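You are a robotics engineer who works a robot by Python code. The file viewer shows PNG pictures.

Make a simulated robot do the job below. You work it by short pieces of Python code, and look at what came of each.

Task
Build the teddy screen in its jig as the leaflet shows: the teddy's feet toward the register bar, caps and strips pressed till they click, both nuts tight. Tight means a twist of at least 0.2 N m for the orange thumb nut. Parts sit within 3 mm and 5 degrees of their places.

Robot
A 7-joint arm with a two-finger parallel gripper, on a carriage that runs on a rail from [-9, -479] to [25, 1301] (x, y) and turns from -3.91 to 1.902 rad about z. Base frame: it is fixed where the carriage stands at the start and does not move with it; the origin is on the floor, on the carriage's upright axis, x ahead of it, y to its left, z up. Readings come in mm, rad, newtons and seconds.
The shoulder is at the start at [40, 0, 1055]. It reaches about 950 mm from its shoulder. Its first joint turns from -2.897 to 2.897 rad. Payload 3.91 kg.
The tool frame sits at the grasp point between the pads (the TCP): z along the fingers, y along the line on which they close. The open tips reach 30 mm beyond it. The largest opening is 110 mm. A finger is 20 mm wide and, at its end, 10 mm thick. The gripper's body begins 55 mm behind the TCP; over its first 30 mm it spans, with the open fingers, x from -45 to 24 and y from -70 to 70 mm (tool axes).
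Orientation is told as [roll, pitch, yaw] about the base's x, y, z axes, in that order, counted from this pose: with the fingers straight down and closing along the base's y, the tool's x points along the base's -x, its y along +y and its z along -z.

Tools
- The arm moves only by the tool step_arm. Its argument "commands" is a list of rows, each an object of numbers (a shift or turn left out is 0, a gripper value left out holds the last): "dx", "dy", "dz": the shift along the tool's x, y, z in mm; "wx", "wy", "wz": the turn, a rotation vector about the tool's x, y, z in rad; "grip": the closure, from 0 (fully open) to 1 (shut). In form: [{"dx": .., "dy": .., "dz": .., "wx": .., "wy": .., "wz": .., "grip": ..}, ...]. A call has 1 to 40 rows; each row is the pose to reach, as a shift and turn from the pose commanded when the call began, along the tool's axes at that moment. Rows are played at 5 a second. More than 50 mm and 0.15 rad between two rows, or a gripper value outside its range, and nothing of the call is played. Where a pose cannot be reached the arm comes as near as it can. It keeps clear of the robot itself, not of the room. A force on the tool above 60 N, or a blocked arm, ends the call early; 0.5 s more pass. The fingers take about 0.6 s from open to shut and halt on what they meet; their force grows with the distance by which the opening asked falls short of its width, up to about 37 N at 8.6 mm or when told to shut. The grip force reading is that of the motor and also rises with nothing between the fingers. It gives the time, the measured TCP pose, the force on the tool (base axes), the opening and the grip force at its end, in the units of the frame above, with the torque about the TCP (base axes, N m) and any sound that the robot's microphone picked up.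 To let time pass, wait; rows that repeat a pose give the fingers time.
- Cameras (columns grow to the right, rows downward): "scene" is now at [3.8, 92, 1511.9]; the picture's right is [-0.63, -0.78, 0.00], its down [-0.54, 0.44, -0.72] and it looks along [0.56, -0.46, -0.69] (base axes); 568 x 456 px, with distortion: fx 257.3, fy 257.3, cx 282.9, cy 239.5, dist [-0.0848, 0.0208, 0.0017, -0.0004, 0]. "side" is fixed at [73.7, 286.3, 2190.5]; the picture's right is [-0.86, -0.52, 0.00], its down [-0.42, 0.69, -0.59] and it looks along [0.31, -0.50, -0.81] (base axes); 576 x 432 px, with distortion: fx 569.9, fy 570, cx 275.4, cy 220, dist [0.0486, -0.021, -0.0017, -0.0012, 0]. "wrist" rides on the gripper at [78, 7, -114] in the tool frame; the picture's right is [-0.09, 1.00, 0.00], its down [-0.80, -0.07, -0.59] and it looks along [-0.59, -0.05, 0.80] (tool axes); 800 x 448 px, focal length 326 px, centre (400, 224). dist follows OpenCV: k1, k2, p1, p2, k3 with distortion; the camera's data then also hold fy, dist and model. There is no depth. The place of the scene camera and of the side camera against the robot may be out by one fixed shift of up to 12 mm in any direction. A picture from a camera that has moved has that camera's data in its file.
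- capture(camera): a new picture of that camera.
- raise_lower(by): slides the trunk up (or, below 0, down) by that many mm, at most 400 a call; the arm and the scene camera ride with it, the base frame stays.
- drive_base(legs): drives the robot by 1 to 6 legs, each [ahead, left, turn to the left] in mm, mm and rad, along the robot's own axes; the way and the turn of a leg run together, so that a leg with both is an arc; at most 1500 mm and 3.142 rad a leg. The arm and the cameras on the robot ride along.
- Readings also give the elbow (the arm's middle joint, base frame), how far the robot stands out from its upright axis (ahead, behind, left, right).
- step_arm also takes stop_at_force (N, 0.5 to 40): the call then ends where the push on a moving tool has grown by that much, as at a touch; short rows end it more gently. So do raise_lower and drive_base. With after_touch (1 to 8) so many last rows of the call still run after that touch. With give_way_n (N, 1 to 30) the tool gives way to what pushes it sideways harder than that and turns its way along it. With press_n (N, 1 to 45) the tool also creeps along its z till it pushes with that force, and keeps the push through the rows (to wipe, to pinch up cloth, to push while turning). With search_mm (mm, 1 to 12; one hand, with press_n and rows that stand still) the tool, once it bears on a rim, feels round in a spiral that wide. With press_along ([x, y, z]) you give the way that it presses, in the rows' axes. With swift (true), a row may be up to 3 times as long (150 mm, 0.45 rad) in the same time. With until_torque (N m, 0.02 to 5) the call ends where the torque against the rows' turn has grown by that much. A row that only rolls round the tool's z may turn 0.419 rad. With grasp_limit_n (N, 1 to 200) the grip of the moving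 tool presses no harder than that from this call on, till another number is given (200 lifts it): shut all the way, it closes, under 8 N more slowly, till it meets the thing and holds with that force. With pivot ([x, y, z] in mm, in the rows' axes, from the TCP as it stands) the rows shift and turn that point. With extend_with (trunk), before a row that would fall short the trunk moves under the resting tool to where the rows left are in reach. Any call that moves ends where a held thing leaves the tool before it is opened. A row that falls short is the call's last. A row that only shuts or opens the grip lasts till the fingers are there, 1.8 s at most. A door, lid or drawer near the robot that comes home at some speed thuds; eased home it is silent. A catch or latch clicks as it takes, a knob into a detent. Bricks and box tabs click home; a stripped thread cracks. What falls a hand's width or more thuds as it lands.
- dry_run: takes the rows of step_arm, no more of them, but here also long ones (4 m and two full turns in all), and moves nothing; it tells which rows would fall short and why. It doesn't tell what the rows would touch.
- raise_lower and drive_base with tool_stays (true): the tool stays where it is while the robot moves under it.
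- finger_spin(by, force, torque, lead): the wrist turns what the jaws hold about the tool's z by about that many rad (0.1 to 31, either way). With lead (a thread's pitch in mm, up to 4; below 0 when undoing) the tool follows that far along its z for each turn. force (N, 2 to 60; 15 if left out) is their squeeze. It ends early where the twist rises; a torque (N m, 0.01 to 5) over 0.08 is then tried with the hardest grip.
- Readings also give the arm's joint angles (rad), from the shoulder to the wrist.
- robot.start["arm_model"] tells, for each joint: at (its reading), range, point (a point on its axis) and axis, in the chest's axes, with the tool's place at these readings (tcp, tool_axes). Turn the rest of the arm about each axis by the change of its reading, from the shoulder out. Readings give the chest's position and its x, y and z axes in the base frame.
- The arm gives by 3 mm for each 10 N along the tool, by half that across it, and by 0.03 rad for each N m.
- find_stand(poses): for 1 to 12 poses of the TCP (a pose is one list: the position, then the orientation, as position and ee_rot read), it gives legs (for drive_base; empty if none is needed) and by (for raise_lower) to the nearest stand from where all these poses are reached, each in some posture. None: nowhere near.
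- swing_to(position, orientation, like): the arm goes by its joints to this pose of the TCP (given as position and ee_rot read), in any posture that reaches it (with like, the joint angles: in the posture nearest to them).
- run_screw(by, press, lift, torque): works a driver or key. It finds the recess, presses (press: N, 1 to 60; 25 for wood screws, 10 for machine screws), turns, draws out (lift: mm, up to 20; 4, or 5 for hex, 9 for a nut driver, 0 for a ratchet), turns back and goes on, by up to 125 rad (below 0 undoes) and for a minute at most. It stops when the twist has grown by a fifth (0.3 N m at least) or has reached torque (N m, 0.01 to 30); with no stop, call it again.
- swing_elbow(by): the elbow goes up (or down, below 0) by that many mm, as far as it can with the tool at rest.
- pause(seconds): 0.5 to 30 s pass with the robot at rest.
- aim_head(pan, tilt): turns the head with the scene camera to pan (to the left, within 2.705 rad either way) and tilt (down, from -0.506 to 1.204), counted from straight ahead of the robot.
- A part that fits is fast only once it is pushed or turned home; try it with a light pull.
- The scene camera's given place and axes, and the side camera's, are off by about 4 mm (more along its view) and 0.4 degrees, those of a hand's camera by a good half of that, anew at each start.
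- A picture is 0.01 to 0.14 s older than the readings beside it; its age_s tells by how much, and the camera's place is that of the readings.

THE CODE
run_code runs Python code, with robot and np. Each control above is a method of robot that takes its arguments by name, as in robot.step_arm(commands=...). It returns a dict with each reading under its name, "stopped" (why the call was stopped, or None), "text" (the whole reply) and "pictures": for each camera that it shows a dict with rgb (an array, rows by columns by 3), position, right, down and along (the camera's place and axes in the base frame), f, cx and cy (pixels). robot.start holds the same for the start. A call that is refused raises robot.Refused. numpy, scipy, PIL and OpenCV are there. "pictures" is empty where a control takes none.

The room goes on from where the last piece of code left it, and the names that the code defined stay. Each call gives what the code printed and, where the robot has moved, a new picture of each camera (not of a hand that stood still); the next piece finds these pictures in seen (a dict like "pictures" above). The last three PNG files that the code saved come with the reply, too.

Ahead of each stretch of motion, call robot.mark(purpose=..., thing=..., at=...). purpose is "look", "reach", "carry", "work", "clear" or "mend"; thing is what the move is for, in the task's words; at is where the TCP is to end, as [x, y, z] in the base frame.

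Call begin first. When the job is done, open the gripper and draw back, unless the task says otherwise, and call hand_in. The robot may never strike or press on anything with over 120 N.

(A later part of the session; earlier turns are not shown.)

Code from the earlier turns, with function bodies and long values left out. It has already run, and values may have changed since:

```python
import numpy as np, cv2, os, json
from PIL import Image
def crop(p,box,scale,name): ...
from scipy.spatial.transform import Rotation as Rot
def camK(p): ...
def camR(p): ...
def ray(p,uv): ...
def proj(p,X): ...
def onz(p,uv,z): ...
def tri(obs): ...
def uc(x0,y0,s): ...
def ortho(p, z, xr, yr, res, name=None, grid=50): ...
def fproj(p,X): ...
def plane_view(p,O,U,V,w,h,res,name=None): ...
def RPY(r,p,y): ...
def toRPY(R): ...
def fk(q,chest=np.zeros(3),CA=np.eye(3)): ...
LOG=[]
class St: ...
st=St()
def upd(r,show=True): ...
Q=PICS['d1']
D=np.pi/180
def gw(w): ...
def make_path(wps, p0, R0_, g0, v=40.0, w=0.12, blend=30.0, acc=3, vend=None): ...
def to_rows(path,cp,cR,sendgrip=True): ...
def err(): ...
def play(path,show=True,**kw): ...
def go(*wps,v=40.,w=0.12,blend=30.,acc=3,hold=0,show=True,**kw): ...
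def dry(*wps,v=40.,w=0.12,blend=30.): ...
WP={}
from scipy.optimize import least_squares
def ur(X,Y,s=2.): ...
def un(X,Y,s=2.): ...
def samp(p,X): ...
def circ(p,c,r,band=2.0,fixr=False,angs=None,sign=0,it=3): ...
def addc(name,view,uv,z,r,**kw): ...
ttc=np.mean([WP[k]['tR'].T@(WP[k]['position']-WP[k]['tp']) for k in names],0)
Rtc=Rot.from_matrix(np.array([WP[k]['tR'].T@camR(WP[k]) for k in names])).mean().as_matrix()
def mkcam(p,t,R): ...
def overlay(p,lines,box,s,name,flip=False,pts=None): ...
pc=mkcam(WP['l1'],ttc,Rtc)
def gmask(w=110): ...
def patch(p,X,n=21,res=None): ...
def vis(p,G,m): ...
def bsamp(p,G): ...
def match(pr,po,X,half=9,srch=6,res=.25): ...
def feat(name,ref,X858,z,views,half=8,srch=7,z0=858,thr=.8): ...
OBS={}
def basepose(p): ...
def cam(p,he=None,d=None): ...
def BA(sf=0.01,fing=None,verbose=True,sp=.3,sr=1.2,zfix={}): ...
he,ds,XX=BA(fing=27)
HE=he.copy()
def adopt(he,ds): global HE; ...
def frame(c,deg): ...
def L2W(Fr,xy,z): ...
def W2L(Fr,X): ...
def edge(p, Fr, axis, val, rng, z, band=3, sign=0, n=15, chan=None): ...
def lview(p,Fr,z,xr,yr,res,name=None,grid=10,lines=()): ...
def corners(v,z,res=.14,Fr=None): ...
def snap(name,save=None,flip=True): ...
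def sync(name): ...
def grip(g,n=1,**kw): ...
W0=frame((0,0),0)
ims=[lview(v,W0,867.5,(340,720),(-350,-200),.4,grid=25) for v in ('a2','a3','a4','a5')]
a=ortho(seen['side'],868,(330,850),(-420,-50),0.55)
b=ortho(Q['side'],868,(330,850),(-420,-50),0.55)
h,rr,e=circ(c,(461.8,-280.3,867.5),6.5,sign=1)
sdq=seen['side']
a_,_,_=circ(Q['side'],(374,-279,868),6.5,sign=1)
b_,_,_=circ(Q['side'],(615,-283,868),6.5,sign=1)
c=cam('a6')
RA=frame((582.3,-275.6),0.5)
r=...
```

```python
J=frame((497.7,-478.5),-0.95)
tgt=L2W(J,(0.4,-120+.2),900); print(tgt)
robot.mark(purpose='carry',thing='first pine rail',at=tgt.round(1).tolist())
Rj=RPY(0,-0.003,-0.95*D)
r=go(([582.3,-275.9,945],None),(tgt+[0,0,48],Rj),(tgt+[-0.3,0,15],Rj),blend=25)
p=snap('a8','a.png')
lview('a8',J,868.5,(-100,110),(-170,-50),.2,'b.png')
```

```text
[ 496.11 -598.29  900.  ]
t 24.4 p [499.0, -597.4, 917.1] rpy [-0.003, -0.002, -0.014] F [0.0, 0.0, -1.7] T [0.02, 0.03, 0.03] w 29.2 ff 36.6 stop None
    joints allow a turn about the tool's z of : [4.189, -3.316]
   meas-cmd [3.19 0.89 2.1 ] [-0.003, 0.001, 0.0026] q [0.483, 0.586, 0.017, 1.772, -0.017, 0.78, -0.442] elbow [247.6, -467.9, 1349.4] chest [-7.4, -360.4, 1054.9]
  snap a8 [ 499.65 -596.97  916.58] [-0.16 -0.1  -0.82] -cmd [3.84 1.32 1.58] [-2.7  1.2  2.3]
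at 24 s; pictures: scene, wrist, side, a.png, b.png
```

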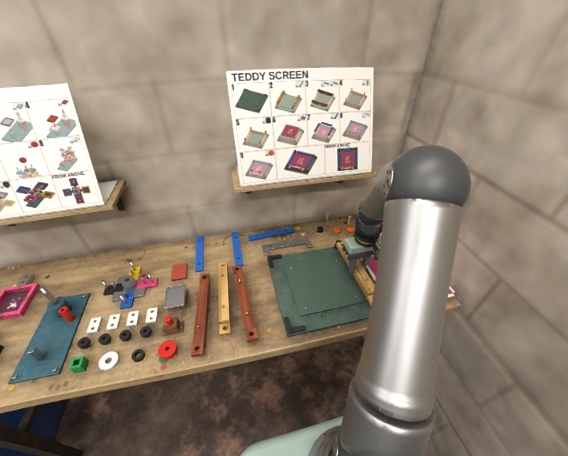

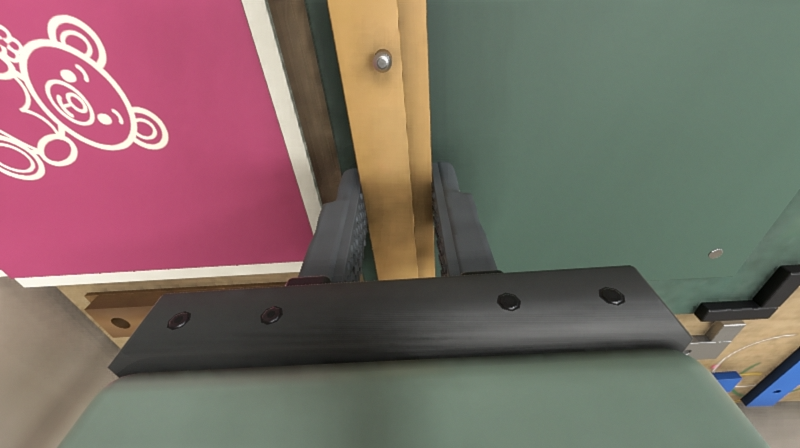

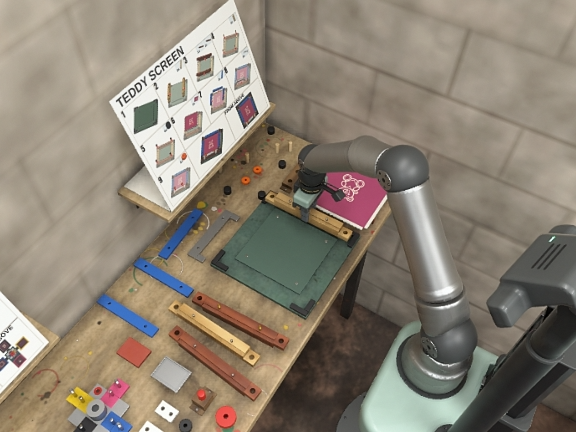

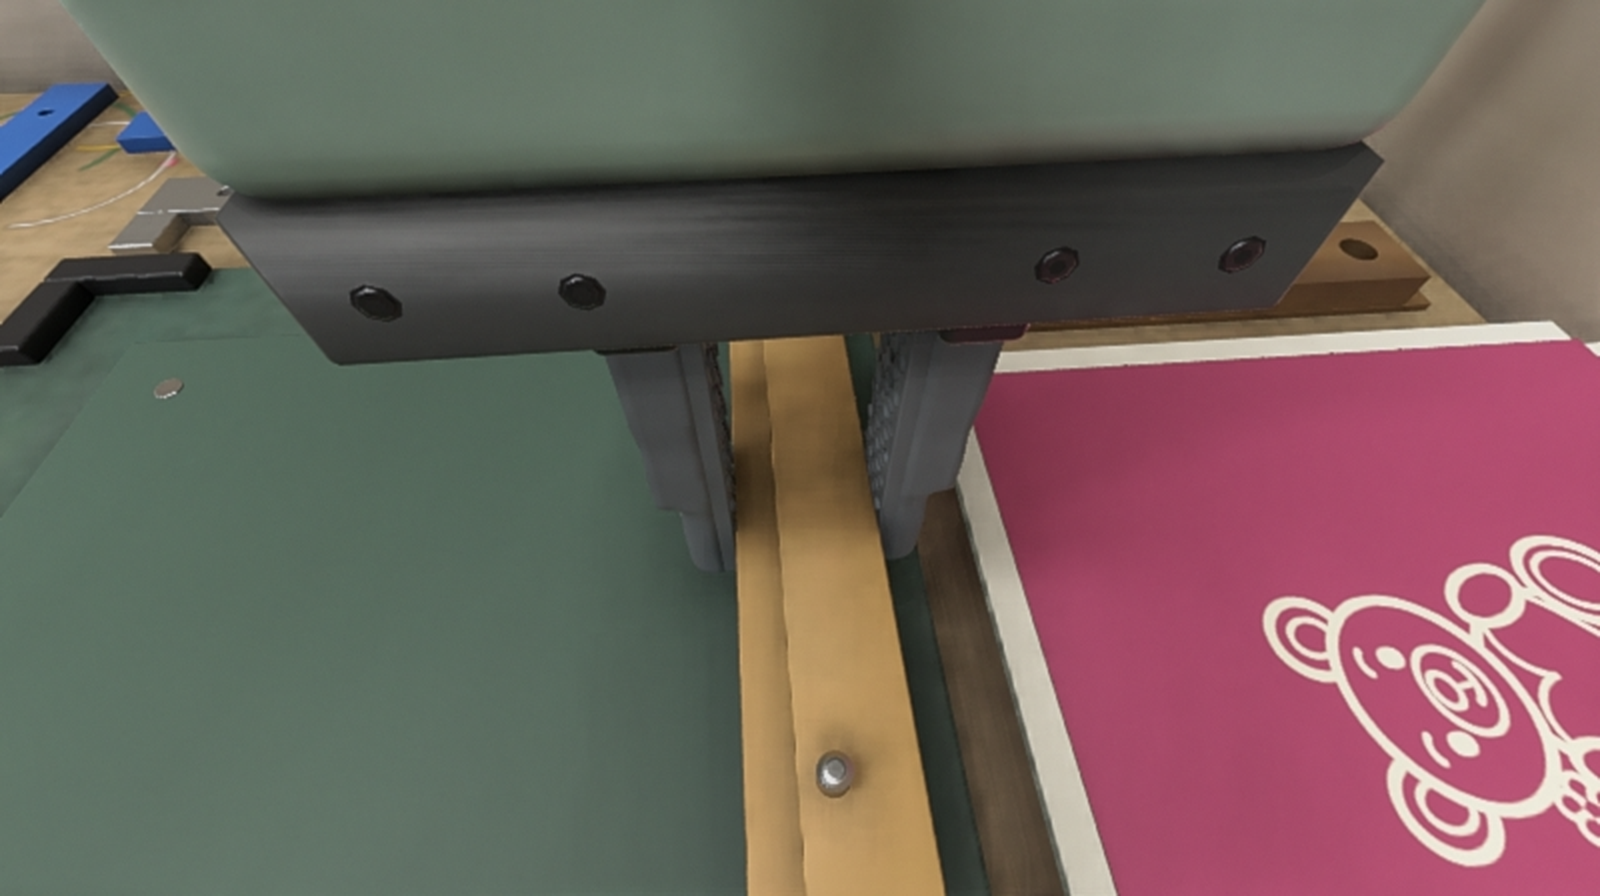

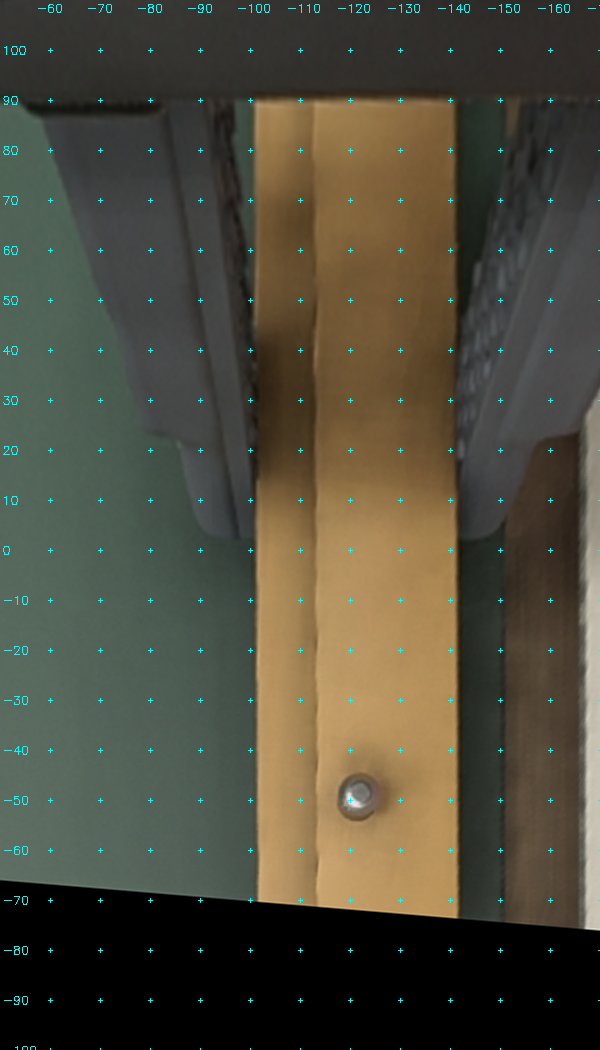

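```python
LM={}  # name -> dict(ref,X,half)
for n in ['s1','s2','s3','nose','ear1','ear2','foot1','flower','pink','smudge']:
    LM[n]=dict(ref='a1',half=8)
def newlm(n,ref,X,half=8):
    OBS[n]={ref:fproj(cam(ref),X)[0]}; XX[n]=np.array(X,float); LM[n]=dict(ref=ref,half=half)
def held_mask(v):
    m=gmask(WP[v]['w'])
    for poly in WP[v].get('occ',[]):
        cv2.fillConvexPoly(m,cv2.convexHull(np.clip(fproj(pc,np.array(poly,float)),-3000,3000).astype(np.int32)),0)
    return m
def box(x,y,z): return [(a,b,c) for a in x for b in y for c in z]
def observe(v,thr=.85,srch=4,names=None,quiet=False):
    c=cam(v); m=held_mask(v); out=[]
    for n,l in LM.items():
        if (names and n not in names) or l['ref']==v or l.get('dead'): continue
        cr=cam(l['ref']); X=onz(cr,OBS[n][l['ref']],XX[n][2])[0]
        if not vis(c,patch(c,X,5,l['half']/2.2),m): continue
        if np.linalg.norm(X-c['position'])>650: continue
        Y,sc_=match(cr,c,X,l['half'],srch)
        if Y is not None and sc_>thr: OBS[n][v]=fproj(c,Y)[0]; out.append((n,(Y-X)[:2].round(1).tolist()))
    if not quiet: print(v,out)
def localize(v,quiet=False,**kw):
    observe(v,quiet=quiet,**kw)
    ns=[n for n in OBS if v in OBS[n] and n in XX and len(OBS[n])>1]
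    if ns:
        X=np.array([XX[n] for n in ns]); uv=np.array([OBS[n][v] for n in ns]); dist=np.linalg.norm(X-cam(v)['position'],axis=1)
        sg=np.hypot(.25,.25*326/dist)[:,None]
        s=least_squares(lambda d:np.r_[((fproj(cam(v,d=d),X)-uv)/sg).ravel(),d/np.array([.45]*3+[1.3]*3)],np.zeros(6),loss='soft_l1',f_scale=2)
        WP[v]['d']=s.x
    c=cam(v); print('  loc',v,len(ns),c['t'],(toRPY(c['R'])/D).round(2),'d',WP[v].get('d'),'-cmd',c['t']-WP[v].get('cp',c['t']))
    return c
newlm('s4','a3',circ(cam('a3'),(577.3,-560,869.4),4,sign=-1)[0])
for v in('a7','a8'): WP[v]['occ']=[box((-135,135),(-16,16),(0,38))]
for v in ['a3','a4','a5','a6','a7','a8','l1','a2']: observe(v)
he,ds,X_=BA(fing=27,sp=.4,sr=1.3); XX.update(X_)
```

```text
a3 [('s1', [0.2, -1.7])]
a4 [('s1', [1.0, -2.8]), ('s4', [1.7, -0.7])]
a5 [('s1', [0.4, -2.5]), ('s4', [0.5, -0.2])]
a6 []
a7 []
a8 [('nose', [-0.2, -0.7]), ('ear1', [-0.2, -0.7]), ('ear2', [-0.3, -0.7])]
l1 [('s1', [-0.2, -0.0]), ('s2', [0.2, 0.1]), ('s3', [0.8, -0.3]), ('nose', [0.0, -0.0]), ('ear1', [-0.0, -0.0]), ('ear2', [0.0, -0.0]), ('foot1', [0.0, 0.1]), ('flower', [0.0, 0.0])]
a2 [('s1', [0.1, 0.0]), ('s2', [0.4, 0.0]), ('s3', [-0.1, -0.6]), ('smudge', [-0.3, 0.2])]
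he [ 2.74  0.7   0.7   0.07 -3.26  0.51 -0.  ] +- [2.21 0.35 1.85 1.5  1.53 1.13 0.01] cost 15.3 n 47
a1 [ 0.04 -0.24  0.04 -0.5  -0.28 -0.41] rms 0.1
a2 [ 0.25 -0.91  0.53 -1.46 -0.7   0.03] rms 0.11
a3 [-0.01  0.08  0.03  0.05  0.04  0.64] rms 0.05
a4 [-0.43  0.23 -0.35  0.51 -0.06 -1.41] rms 0.05
a5 [ 0.01  0.22 -0.16  0.19 -0.19 -0.22] rms 0.02
a8 [ 0.14 -0.05  0.11 -0.19  0.    0.2 ] rms 0.02
d1 [ 0.03 -0.    0.04  0.17 -0.28  0.05] rms 0.1
l1 [ 0.02  0.12 -0.15  0.15  0.7   0.16] rms 0.14
s0 [-0.09  0.27 -0.04  0.84  0.39  0.85] rms 0.08
s1 [ 420.46 -397.57  872.15] ['a1', 'l1', 'a2', 'a3', 'a4', 'a5']
s2 [ 417.73 -557.66  871.73] ['a1', 'l1', 'a2']
s3 [ 579.15 -400.22  871.81] ['a1', 'l1', 'a2']
pl1 [ 396.83 -373.64  869.91] ['a1', 'a2']
pAn [ 374.07 -285.89  869.27] ['a1', 's0', 'd1', 'a2']
rAn [ 368.47 -231.16  883.96] ['a1', 's0', 'd1', 'a2']
pBn [ 410.82 -163.57  869.52] ['a1', 'd1', 'a2']
pink [ 357.81 -304.83  855.14] ['a1', 's0', 'd1']
smudge [ 383.92 -434.83  865.97] ['a1', 's0', 'a2']
nose [ 448.64 -739.19  880.19] ['a1', 'l1', 'a8']
ear1 [ 463.59 -713.13  880.22] ['a1', 'l1', 'a8']
ear2 [ 426.26 -720.51  880.14] ['a1', 'l1', 'a8']
foot1 [ 470.05 -787.86  880.28] ['a1', 'l1']
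flower [ 423.39 -751.33  880.13] ['a1', 'l1']
s4 [ 577.55 -559.9   869.95] ['a3', 'a4', 'a5']
at 24 s; pictures: none, as the robot has not moved
```

```python
def yawed(R,deg): return Rot.from_rotvec([0,0,deg*D]).as_matrix()@R
def touch(wps,F=5,v=5,**kw):
    path=make_path(wps,st.cp,st.cR,st.grip,v,0.05,5,1)
    r=robot.step_arm(commands=to_rows(path,st.cp,st.cR),stop_at_force=F,**kw); upd(r)
    st.grip=path[-1][2]
    if r['stopped']: st.cp=st.p.copy(); st.cR=path[-1][1].copy()
    else: st.cp,st.cR=path[-1][0].copy(),path[-1][1].copy()
    return r
c1=st.cp+[-3.7,-1.0,-4]; R1=yawed(st.cR,-0.14)
r=go((c1,R1),v=10); p=snap('a9')
```

```text
t 25.1 p [494.7, -598.2, 912.7] rpy [-0.003, -0.002, -0.014] F [-0.7, -0.9, -0.9] T [0.02, 0.02, 0.04] w 29.2 ff 37.3 stop None
    joints allow a turn about the tool's z of : [4.363, -3.316]
   meas-cmd [2.59 1.09 1.7 ] [-0.003, 0.001, 0.005] q [0.492, 0.586, 0.017, 1.789, -0.016, 0.763, -0.45] elbow [245.1, -473.2, 1349.8] chest [-7.4, -360.4, 1054.9]
  snap a9 [ 494.11 -598.68  911.88] [-0.14 -0.11 -0.79] -cmd [1.99 0.61 0.88] [-2.4  1.1  5.3]
at 25 s; pictures: scene, wrist, side
```

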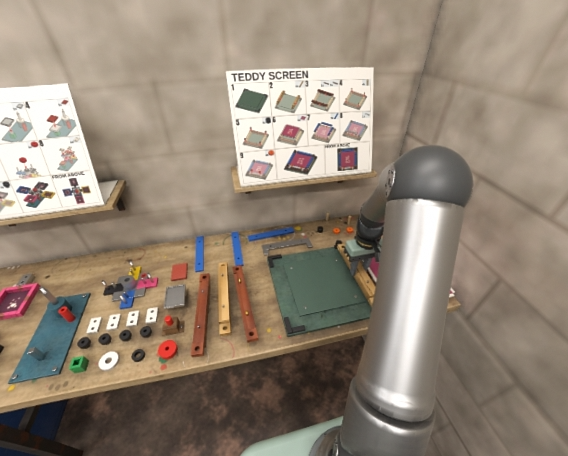

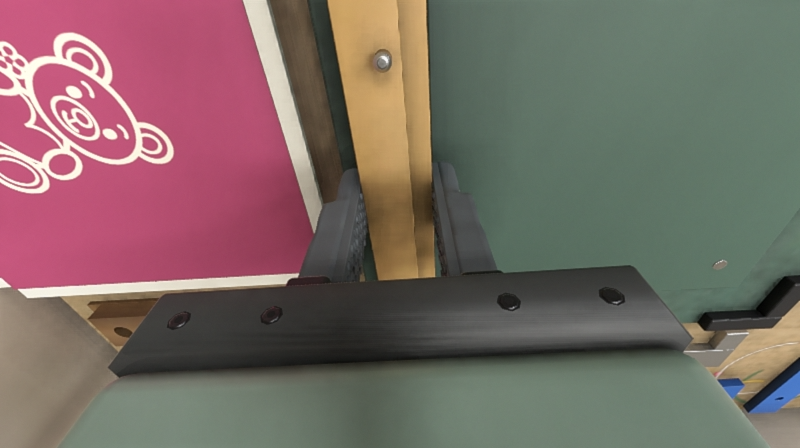

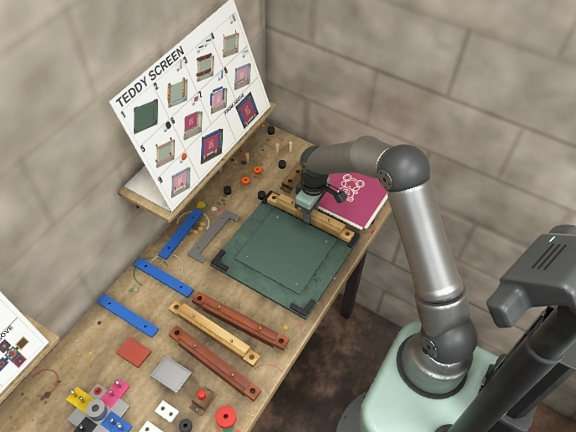

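```python
def three(p):
    Rc=np.stack([p['right'],p['down'],p['along']],1); u,s_,vt=np.linalg.svd(Rc); R2=u@vt@Rtc.T; t2=p['position']-R2@ttc
    t2b=p['position']-p['tR']@ttc
    rd=p.get('rd'); t3,R3,_,_=fk(rd['joint angles'],np.array(rd['chest position']),np.array(rd['chest axes']).T)
    return (p['tp'],p['tR']),(t2,R2),(t3,R3)
rv=lambda A,B:Rot.from_matrix(A@B.T).as_rotvec()*1e3
for k,p in WP.items():
    if 'rd' in p:
        a,b,c=three(p); print(k,'A-B',a[0]-b[0],rv(a[1],b[1]),'A-C',a[0]-c[0],rv(a[1],c[1]),p['rd']['chest position'],np.array(p['rd']['chest axes'])[0].tolist())
WP['a9']['occ']=WP['a8']['occ']
observe('a8');observe('a9')
for v in('a8','a9'):
    c=cam(v); print(v,edge(c,J,1,-151.7,(-65,0),863.5,band=2), circ(c,L2W(J,(80,80),869.4),4,sign=-1)[0], L2W(J,(80,80),869.4), W2L(J,c['t']))
```

```text
a3 A-B [ 0.75  0.35 -1.01] [-0.02  1.47  0.17] A-C [ 0.74 -0.39 -0.46] [-0.03 -0.93 -1.65] [-6.9, -359.8, 1055.8] [1.0, 0.0016, 0.0]
a4 A-B [-0.39  1.27  0.29] [-1.29  0.5  -1.21] A-C [-0.05 -0.96  0.28] [-1.38  1.32 -0.69] [-8.5, -359.4, 1055.0] [1.0, 0.0015, 0.0014]
a5 A-B [ 0.29  0.22 -0.45] [ 1.14 -1.52  2.24] A-C [-0.12 -1.48  0.31] [ 1.31 -0.08  1.15] [-8.5, -359.3, 1054.6] [1.0, 0.0016, 0.0014]
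a6 A-B [ 0.99 -0.19 -0.09] [-0.12 -1.86  0.02] A-C [0.85 0.62 0.15] [-1.39 -2.36 -1.19] [-7.3, -360.3, 1054.9] [1.0, 0.0016, -0.0002]
a7 A-B [ 0.28 -0.24  1.72] [ 1.98 -1.71 -0.76] A-C [1.2  0.44 1.41] [ 1.07 -3.54 -1.17] [-7.5, -360.3, 1054.9] [1.0, 0.0016, 0.0]
a8 A-B [-1.28 -0.88  1.06] [-0.52 -0.36  0.57] A-C [-0.24 -0.36 -0.16] [ 0.85  0.09 -0.8 ] [-7.4, -360.4, 1054.9] [1.0, 0.0016, -0.0001]
a9 A-B [1.19 0.87 1.64] [-1.07 -0.11 -0.55] A-C [0.98 1.02 0.16] [-0.04  0.57  0.72] [-7.4, -360.4, 1054.9] [1.0, 0.0016, 0.0]
a8 [('nose', [0.2, -1.0]), ('ear1', [0.1, -1.1]), ('ear2', [0.2, -1.1])]
a9 [('nose', [0.3, -0.2]), ('ear1', [0.2, -0.4]), ('ear2', [0.4, -0.4])]
a8 (np.float64(-152.25), np.float64(0.16), 0.06) [ 581.13 -397.68  869.4 ] [ 579.02 -399.84  869.4 ] [   3.91 -118.42]
a9 (np.float64(-151.67), np.float64(-0.12), 0.03) [ 581.48 -397.41  869.4 ] [ 579.02 -399.84  869.4 ] [  -1.6  -120.22]
at 25 s; pictures: none, as the robot has not moved
```

```python
def basepose(p):
    if 'bp3' not in p:
        if 'rd' in p:
            a,b,c=three(p); Rm=Rot.from_matrix(np.array([a[1],b[1],c[1]])).mean().as_matrix()
            p['bp3']=((a[0]+p['position']-Rm@ttc+c[0])/3,Rm)
        else: p['bp3']=p['bp']
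    return p['bp3']
for k,i in [('s0',0),('d1',2),('l1',3),('l2',4),('a1',5),('a2',6)]: WP[k]['rd']=LOG[i]
for k in WP: WP[k].pop('d',None)
r=touch([(st.cp+[1.7,0.2,0],None),(st.cp+[1.7,0.2,-17],None)],F=5)
p=snap('a10'); print(W2L(J,cam('a10')['t']))
```

```text
t 26.4 p [496.3, -597.7, 907.1] rpy [0.001, 0.005, -0.015] F [-0.7, 0.3, 1.9] T [0.03, -0.22, 0.05] w 29.2 ff 36.6 stop stopped in row 4: the force on the tool changed by as much as was asked; the commanded pose now lies on the row's line, as far along as the tool got
    joints allow a turn about the tool's z of : [4.363, -3.316]
    stopped in row 4 : the force on the tool changed by as much as was asked; the commanded pose now lies on the row's line, as far along as the tool got
  snap a10 [ 495.87 -598.17  906.19] [-0.    0.23 -0.85] -cmd [-0.43 -0.47 -0.91] [0.1 7.  4.2]
[   0.15 -119.69]
at 26 s; pictures: scene, wrist, side
```

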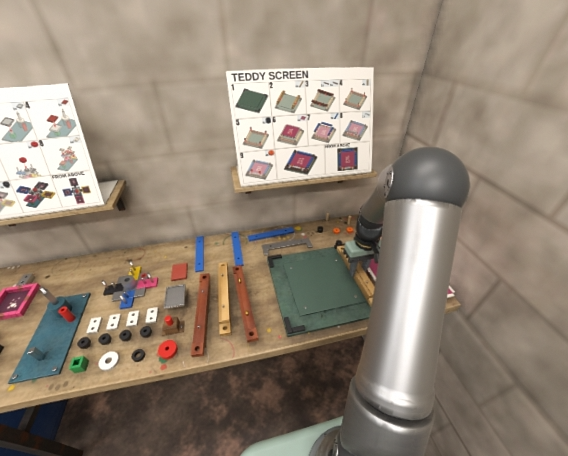

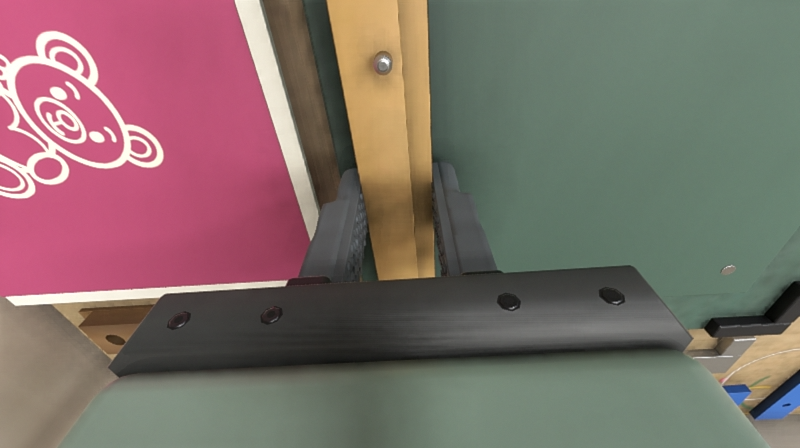

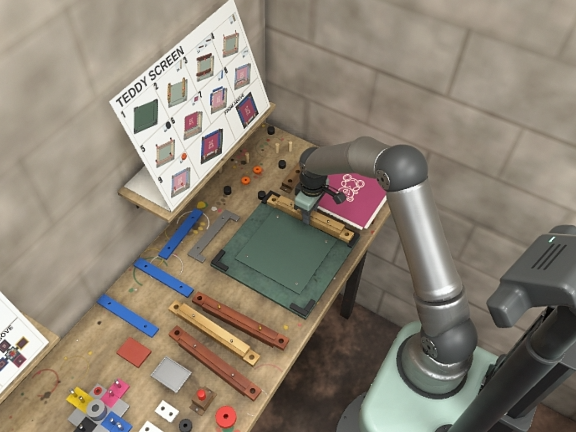

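```python
a=cv2.resize(WP['a9']['rgb'][0:290,310:460],None,fx=4,fy=4,interpolation=cv2.INTER_CUBIC);b=cv2.resize(WP['a10']['rgb'][0:290,310:460],None,fx=4,fy=4,interpolation=cv2.INTER_CUBIC)
d=np.clip(128+3*(b.astype(int)-a),0,255).astype(np.uint8)
Image.fromarray(np.hstack([a,b,d])).save('a.png')
crop(seen['side'],(255,180,370,255),12,'b.png')
WP['a10']['occ']=WP['a8']['occ']
c=cam('a10'); print(edge(c,J,1,-151.7,(-65,0),863.5,band=2))
for v in ('a7','a8','a9','a10'):
    q=mkcam(WP[v],ttc+HE[:3],Rot.from_rotvec(HE[3:6]*1e-3).as_matrix()@Rtc); F0=frame((0,0),0)
    print(v,circ(q,(60,-.5,8.3),3,band=1.2),edge(q,F0,1,-15,(25,68),8.3,band=2),edge(q,F0,1,15,(25,68),11.3,band=2),edge(q,F0,1,-15,(-42,-25),8.3,band=2))
```

```text
(np.float64(-151.7), np.float64(0.19), 0.05)
a7 (array([61.01, -0.83,  8.3 ]), np.float64(2.6574598040360597), np.float64(0.19185135908247586)) (np.float64(-15.3), np.float64(-0.16), 0.01) (np.float64(14.93), np.float64(-0.08), 0.06) (np.float64(-15.13), np.float64(-0.02), 0.03)
a8 (array([59.68, -1.85,  8.3 ]), np.float64(3.359362941709194), np.float64(0.20018356139792018)) (np.float64(-15.31), np.float64(-0.18), 0.02) (np.float64(15.01), np.float64(-0.16), 0.03) (np.float64(-15.14), np.float64(-0.08), 0.02)
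a9 (array([61.08, -0.68,  8.3 ]), np.float64(2.6064587933224668), np.float64(0.18810938302477034)) (np.float64(-15.32), np.float64(-0.18), 0.02) (np.float64(15.01), np.float64(-0.06), 0.03) (np.float64(-15.14), np.float64(-0.12), 0.04)
a10 (array([60.29, -0.69,  8.3 ]), np.float64(2.806929635877381), np.float64(0.1965773038780645)) (np.float64(-15.47), np.float64(-0.19), 0.01) (np.float64(15.17), np.float64(0.19), 0.03) (np.float64(-15.08), np.float64(-0.36), 0.03)
at 26 s; pictures: a.png, b.png
```

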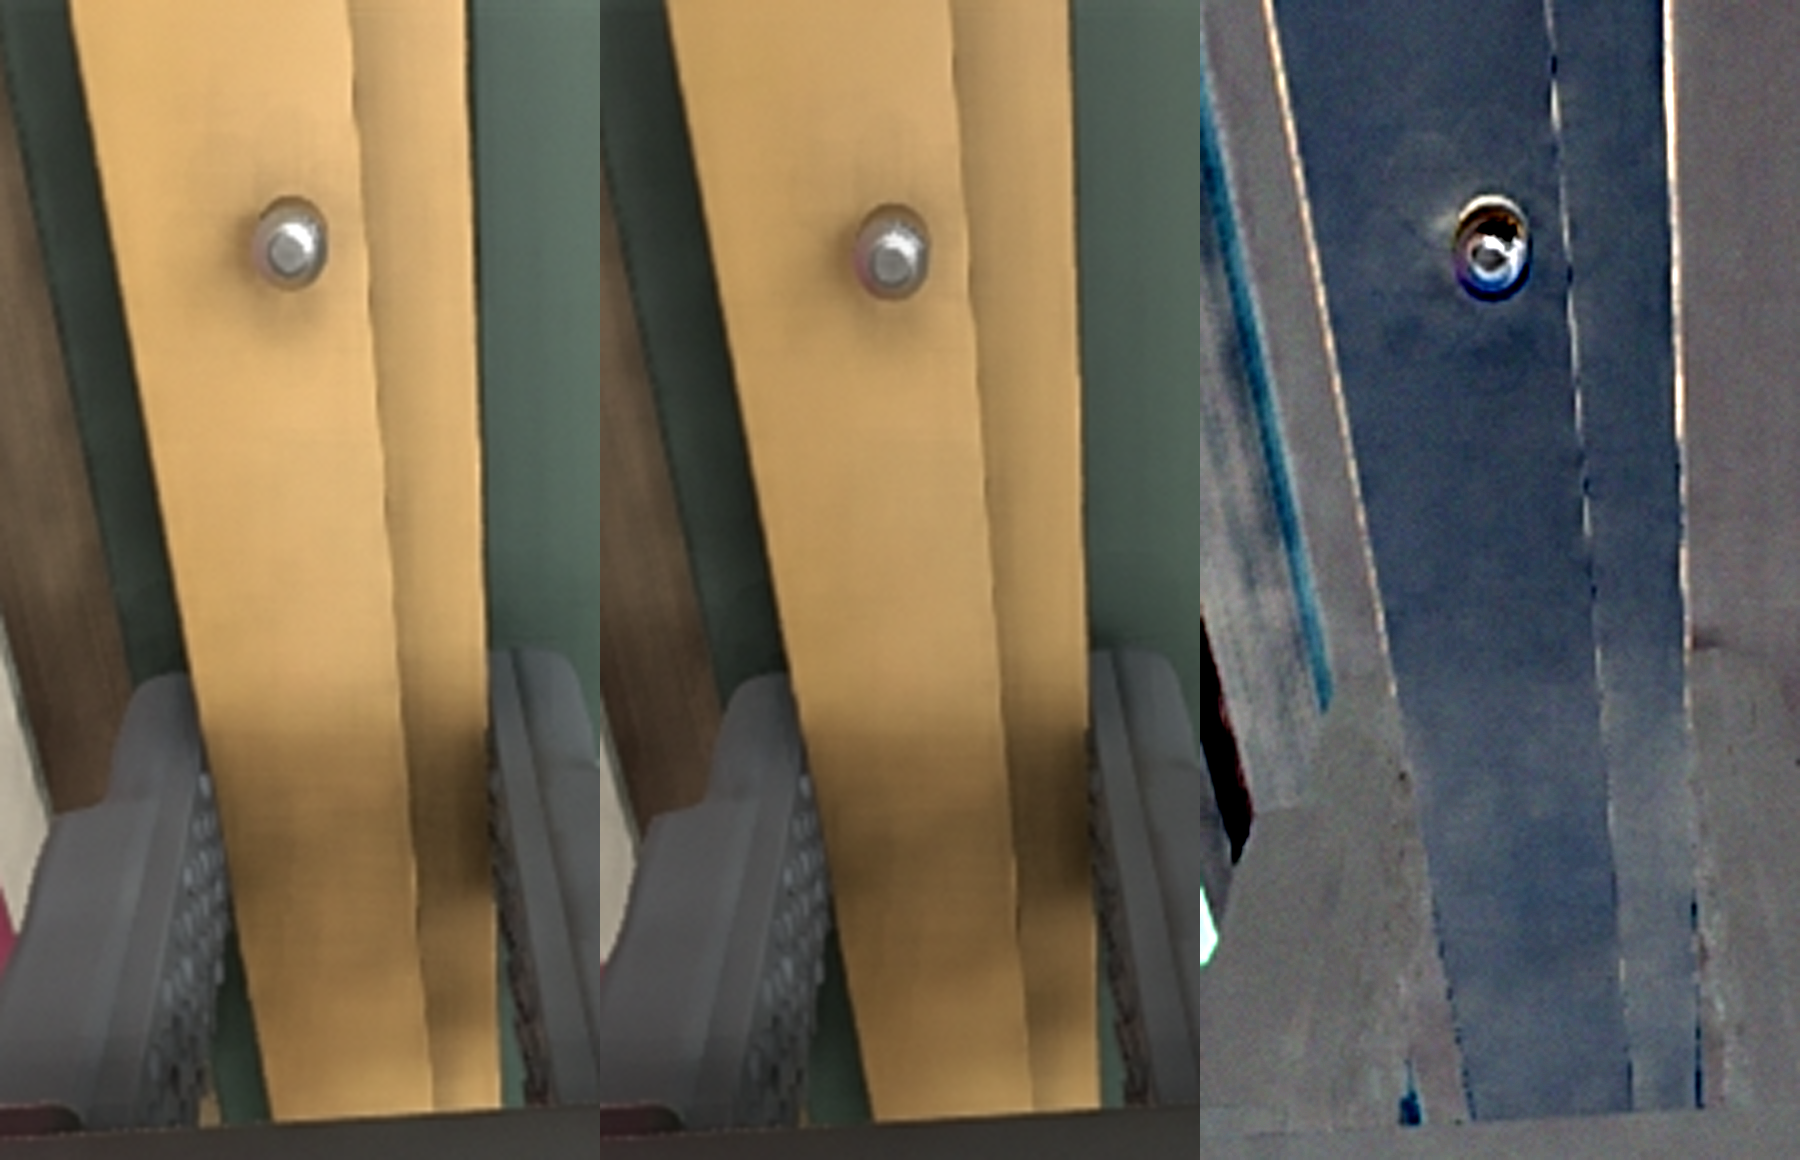

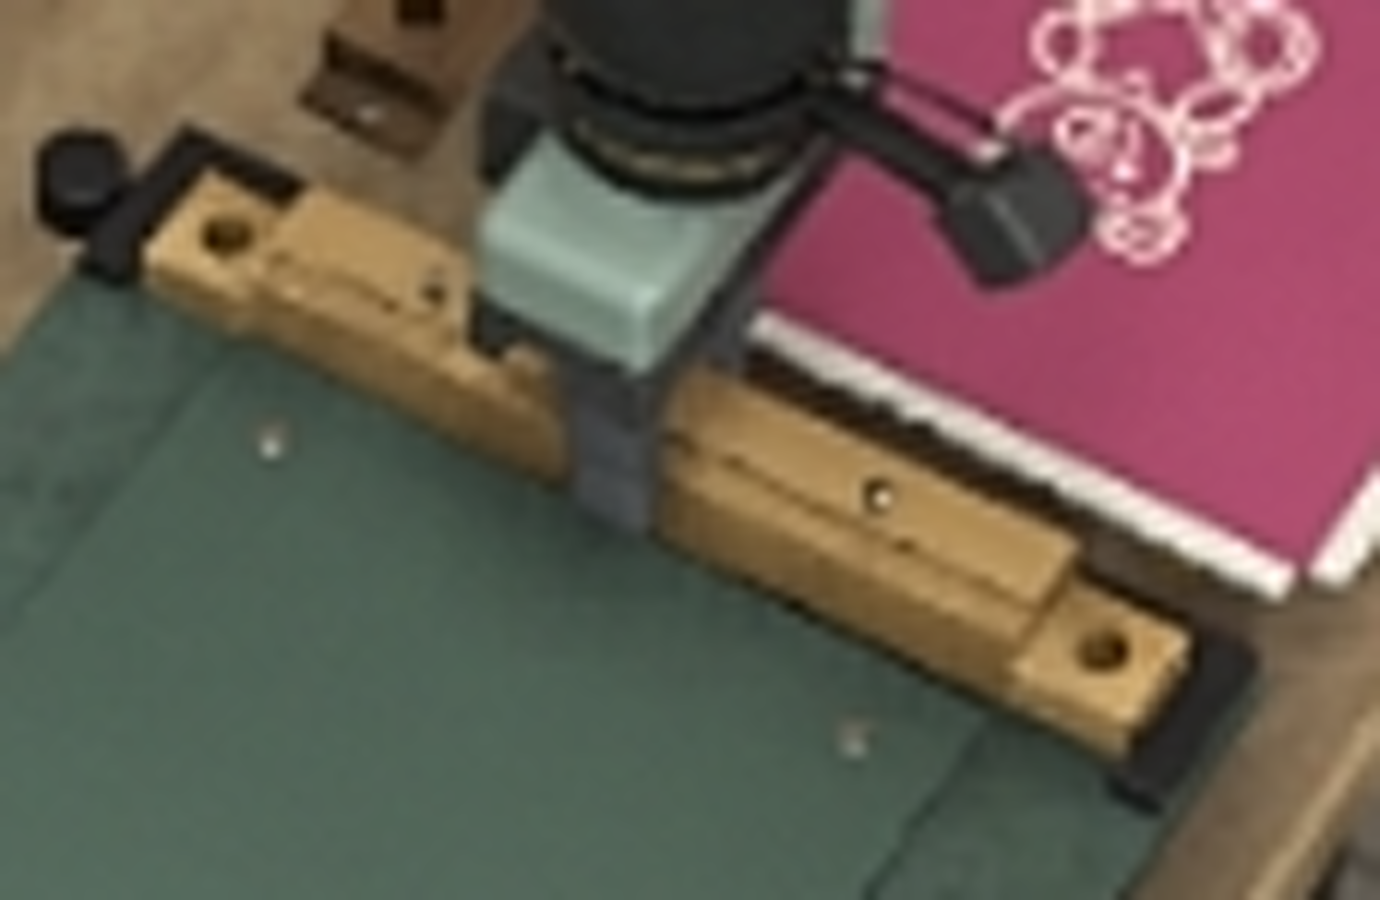

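```python
r=touch([(st.cp+[1.8,0.2,0],None),(st.cp+[2.0,0.2,-9],None)],F=8,v=3)
p=snap('a11'); print(W2L(J,cam('a11')['t']))
v='a11';q=mkcam(WP[v],ttc+HE[:3],Rot.from_rotvec(HE[3:6]*1e-3).as_matrix()@Rtc)
print(v,circ(q,(60,-.5,8.3),3,band=1.2),edge(q,F0,1,-15,(25,68),8.3,band=2),edge(q,F0,1,15,(25,68),11.3,band=2),edge(q,F0,1,-15,(-42,-25),8.3,band=2))
crop(robot.capture(camera='side')['pictures']['side'],(255,180,370,255),12,'b.png')
```

```text
t 28.3 p [497.7, -598.1, 901.5] rpy [0.003, -0.011, -0.017] F [-0.4, -1.2, 1.2] T [0.03, -0.17, 0.0] w 29.2 ff 37.4 stop stopped in row 5: the force on the tool changed by as much as was asked; the commanded pose now lies on the row's line, as far along as the tool got
    joints allow a turn about the tool's z of : [4.363, -3.316]
    stopped in row 5 : the force on the tool changed by as much as was asked; the commanded pose now lies on the row's line, as far along as the tool got
  snap a11 [ 496.77 -598.24  901.21] [ 0.21 -0.58 -0.96] -cmd [-0.93 -0.14 -0.29] [ 3.5 -7.2  2.3]
[   1.06 -119.74]
a11 (array([60.77, -0.58,  8.3 ]), np.float64(2.706414371501072), np.float64(0.21197629516134686)) (np.float64(-15.35), np.float64(-0.13), 0.02) (np.float64(15.1), np.float64(0.02), 0.01) (np.float64(-15.18), np.float64(-0.31), 0.04)
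at 28 s; pictures: scene, wrist, side, b.png
```

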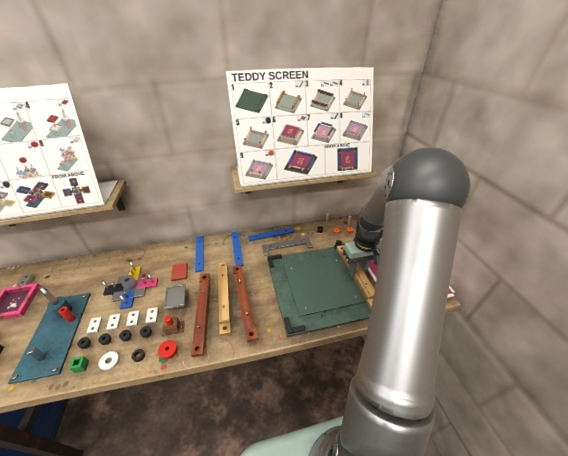

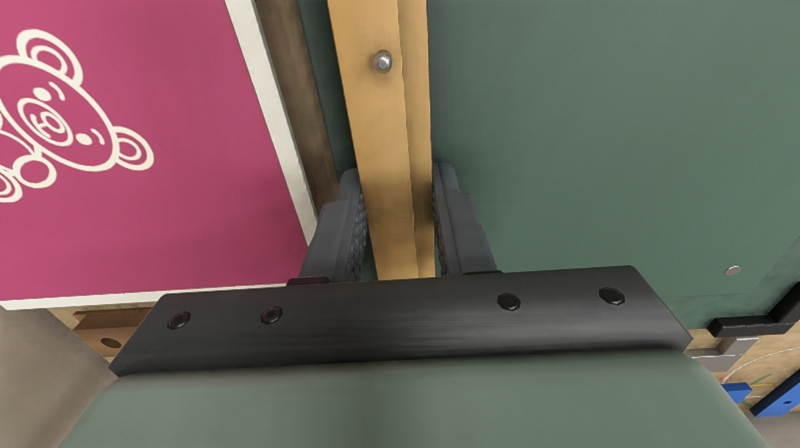

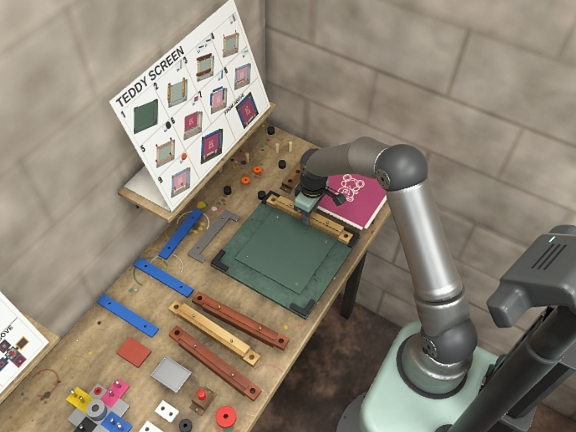

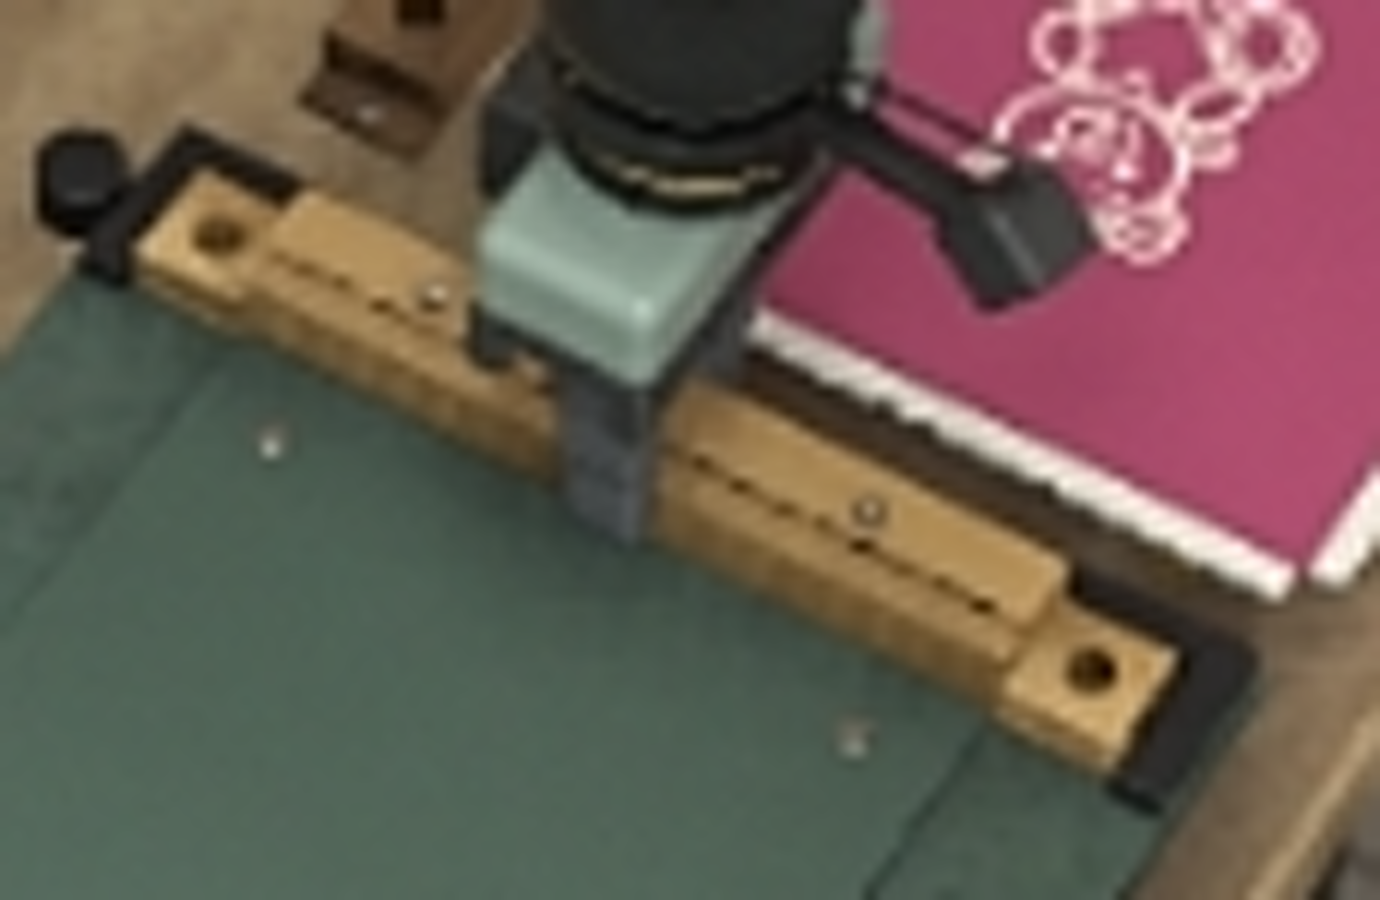

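```python
robot.mark(purpose='clear',thing='first pine rail',at=[497,-598,950])
st.cR=RPY(0,-0.003,-0.95*D)
r=grip(gw(42))
robot.mark(purpose='reach',thing='second pine rail',at=[530,-168,890])
r=go((st.cp+[0,0,55],None),([495,-480,1030],RPY(0,0,80*D),gw(60)),blend=30,w=.14)
p=snap('b1','a.png')
r=go(([520,-300,1020],RPY(0,0,135*D)),([548,-169,985],RPY(0,0,177.3*D),gw(52)),blend=60,w=.14)
p=snap('b2','b.png')
```

```text
t 28.9 p [497.7, -598.1, 901.0] rpy [-0.001, 0.0, -0.015] F [0.5, 0.8, 0.6] T [0.03, 0.06, -0.02] w 42.2 ff 0.0 stop None
    mean force : [-0.27, -0.21, 0.37]
    joints allow a turn about the tool's z of : [4.363, -3.316]
   meas-cmd [ 0.   0.  -0.5] [-0.001, 0.003, 0.0016] q [0.487, 0.609, 0.016, 1.784, -0.016, 0.745, -0.445] elbow [253.0, -476.1, 1345.4] chest [-7.4, -360.4, 1054.9]
t 32.2 p [496.1, -480.9, 1031.3] rpy [0.007, 0.001, 1.396] F [-0.1, 0.7, 0.5] T [0.01, 0.01, 0.0] w 59.6 ff 0.1 stop None
    joints allow a turn about the tool's z of : [5.585, -2.269]
   meas-cmd [ 1.1 -0.9  1.3] [0.0002, 0.0071, -0.0003] q [0.552, 0.346, 0.361, 1.827, -0.145, 1.0, -1.525] elbow [177.7, -432.1, 1400.3] chest [-7.5, -360.3, 1054.9]
  snap b1 [ 495.63 -480.76 1030.81] [ 0.39  0.07 79.98] -cmd [ 0.63 -0.76  0.81] [-0.   6.8 -0.4]
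t 35.7 p [548.6, -166.9, 985.7] rpy [0.001, -0.003, 3.095] F [0.2, 0.0, 0.5] T [-0.01, 0.01, 0.02] w 52.3 ff 0.0 stop None
    joints allow a turn about the tool's z of : [6.283, -1.047]
   meas-cmd [0.6 2.1 0.7] [-0.0009, 0.003, 0.0005] q [0.148, 0.661, 0.73, 1.613, -0.487, 1.059, -2.372] elbow [292.8, -372.9, 1336.4] chest [-7.6, -360.3, 1054.9]
  snap b2 [ 547.89 -166.95  985.12] [ -0.02  -0.11 177.29] -cmd [-0.11  2.05  0.12] [ 0.4  2.  -0.1]
at 36 s; pictures: scene, wrist, side, a.png, b.png
```

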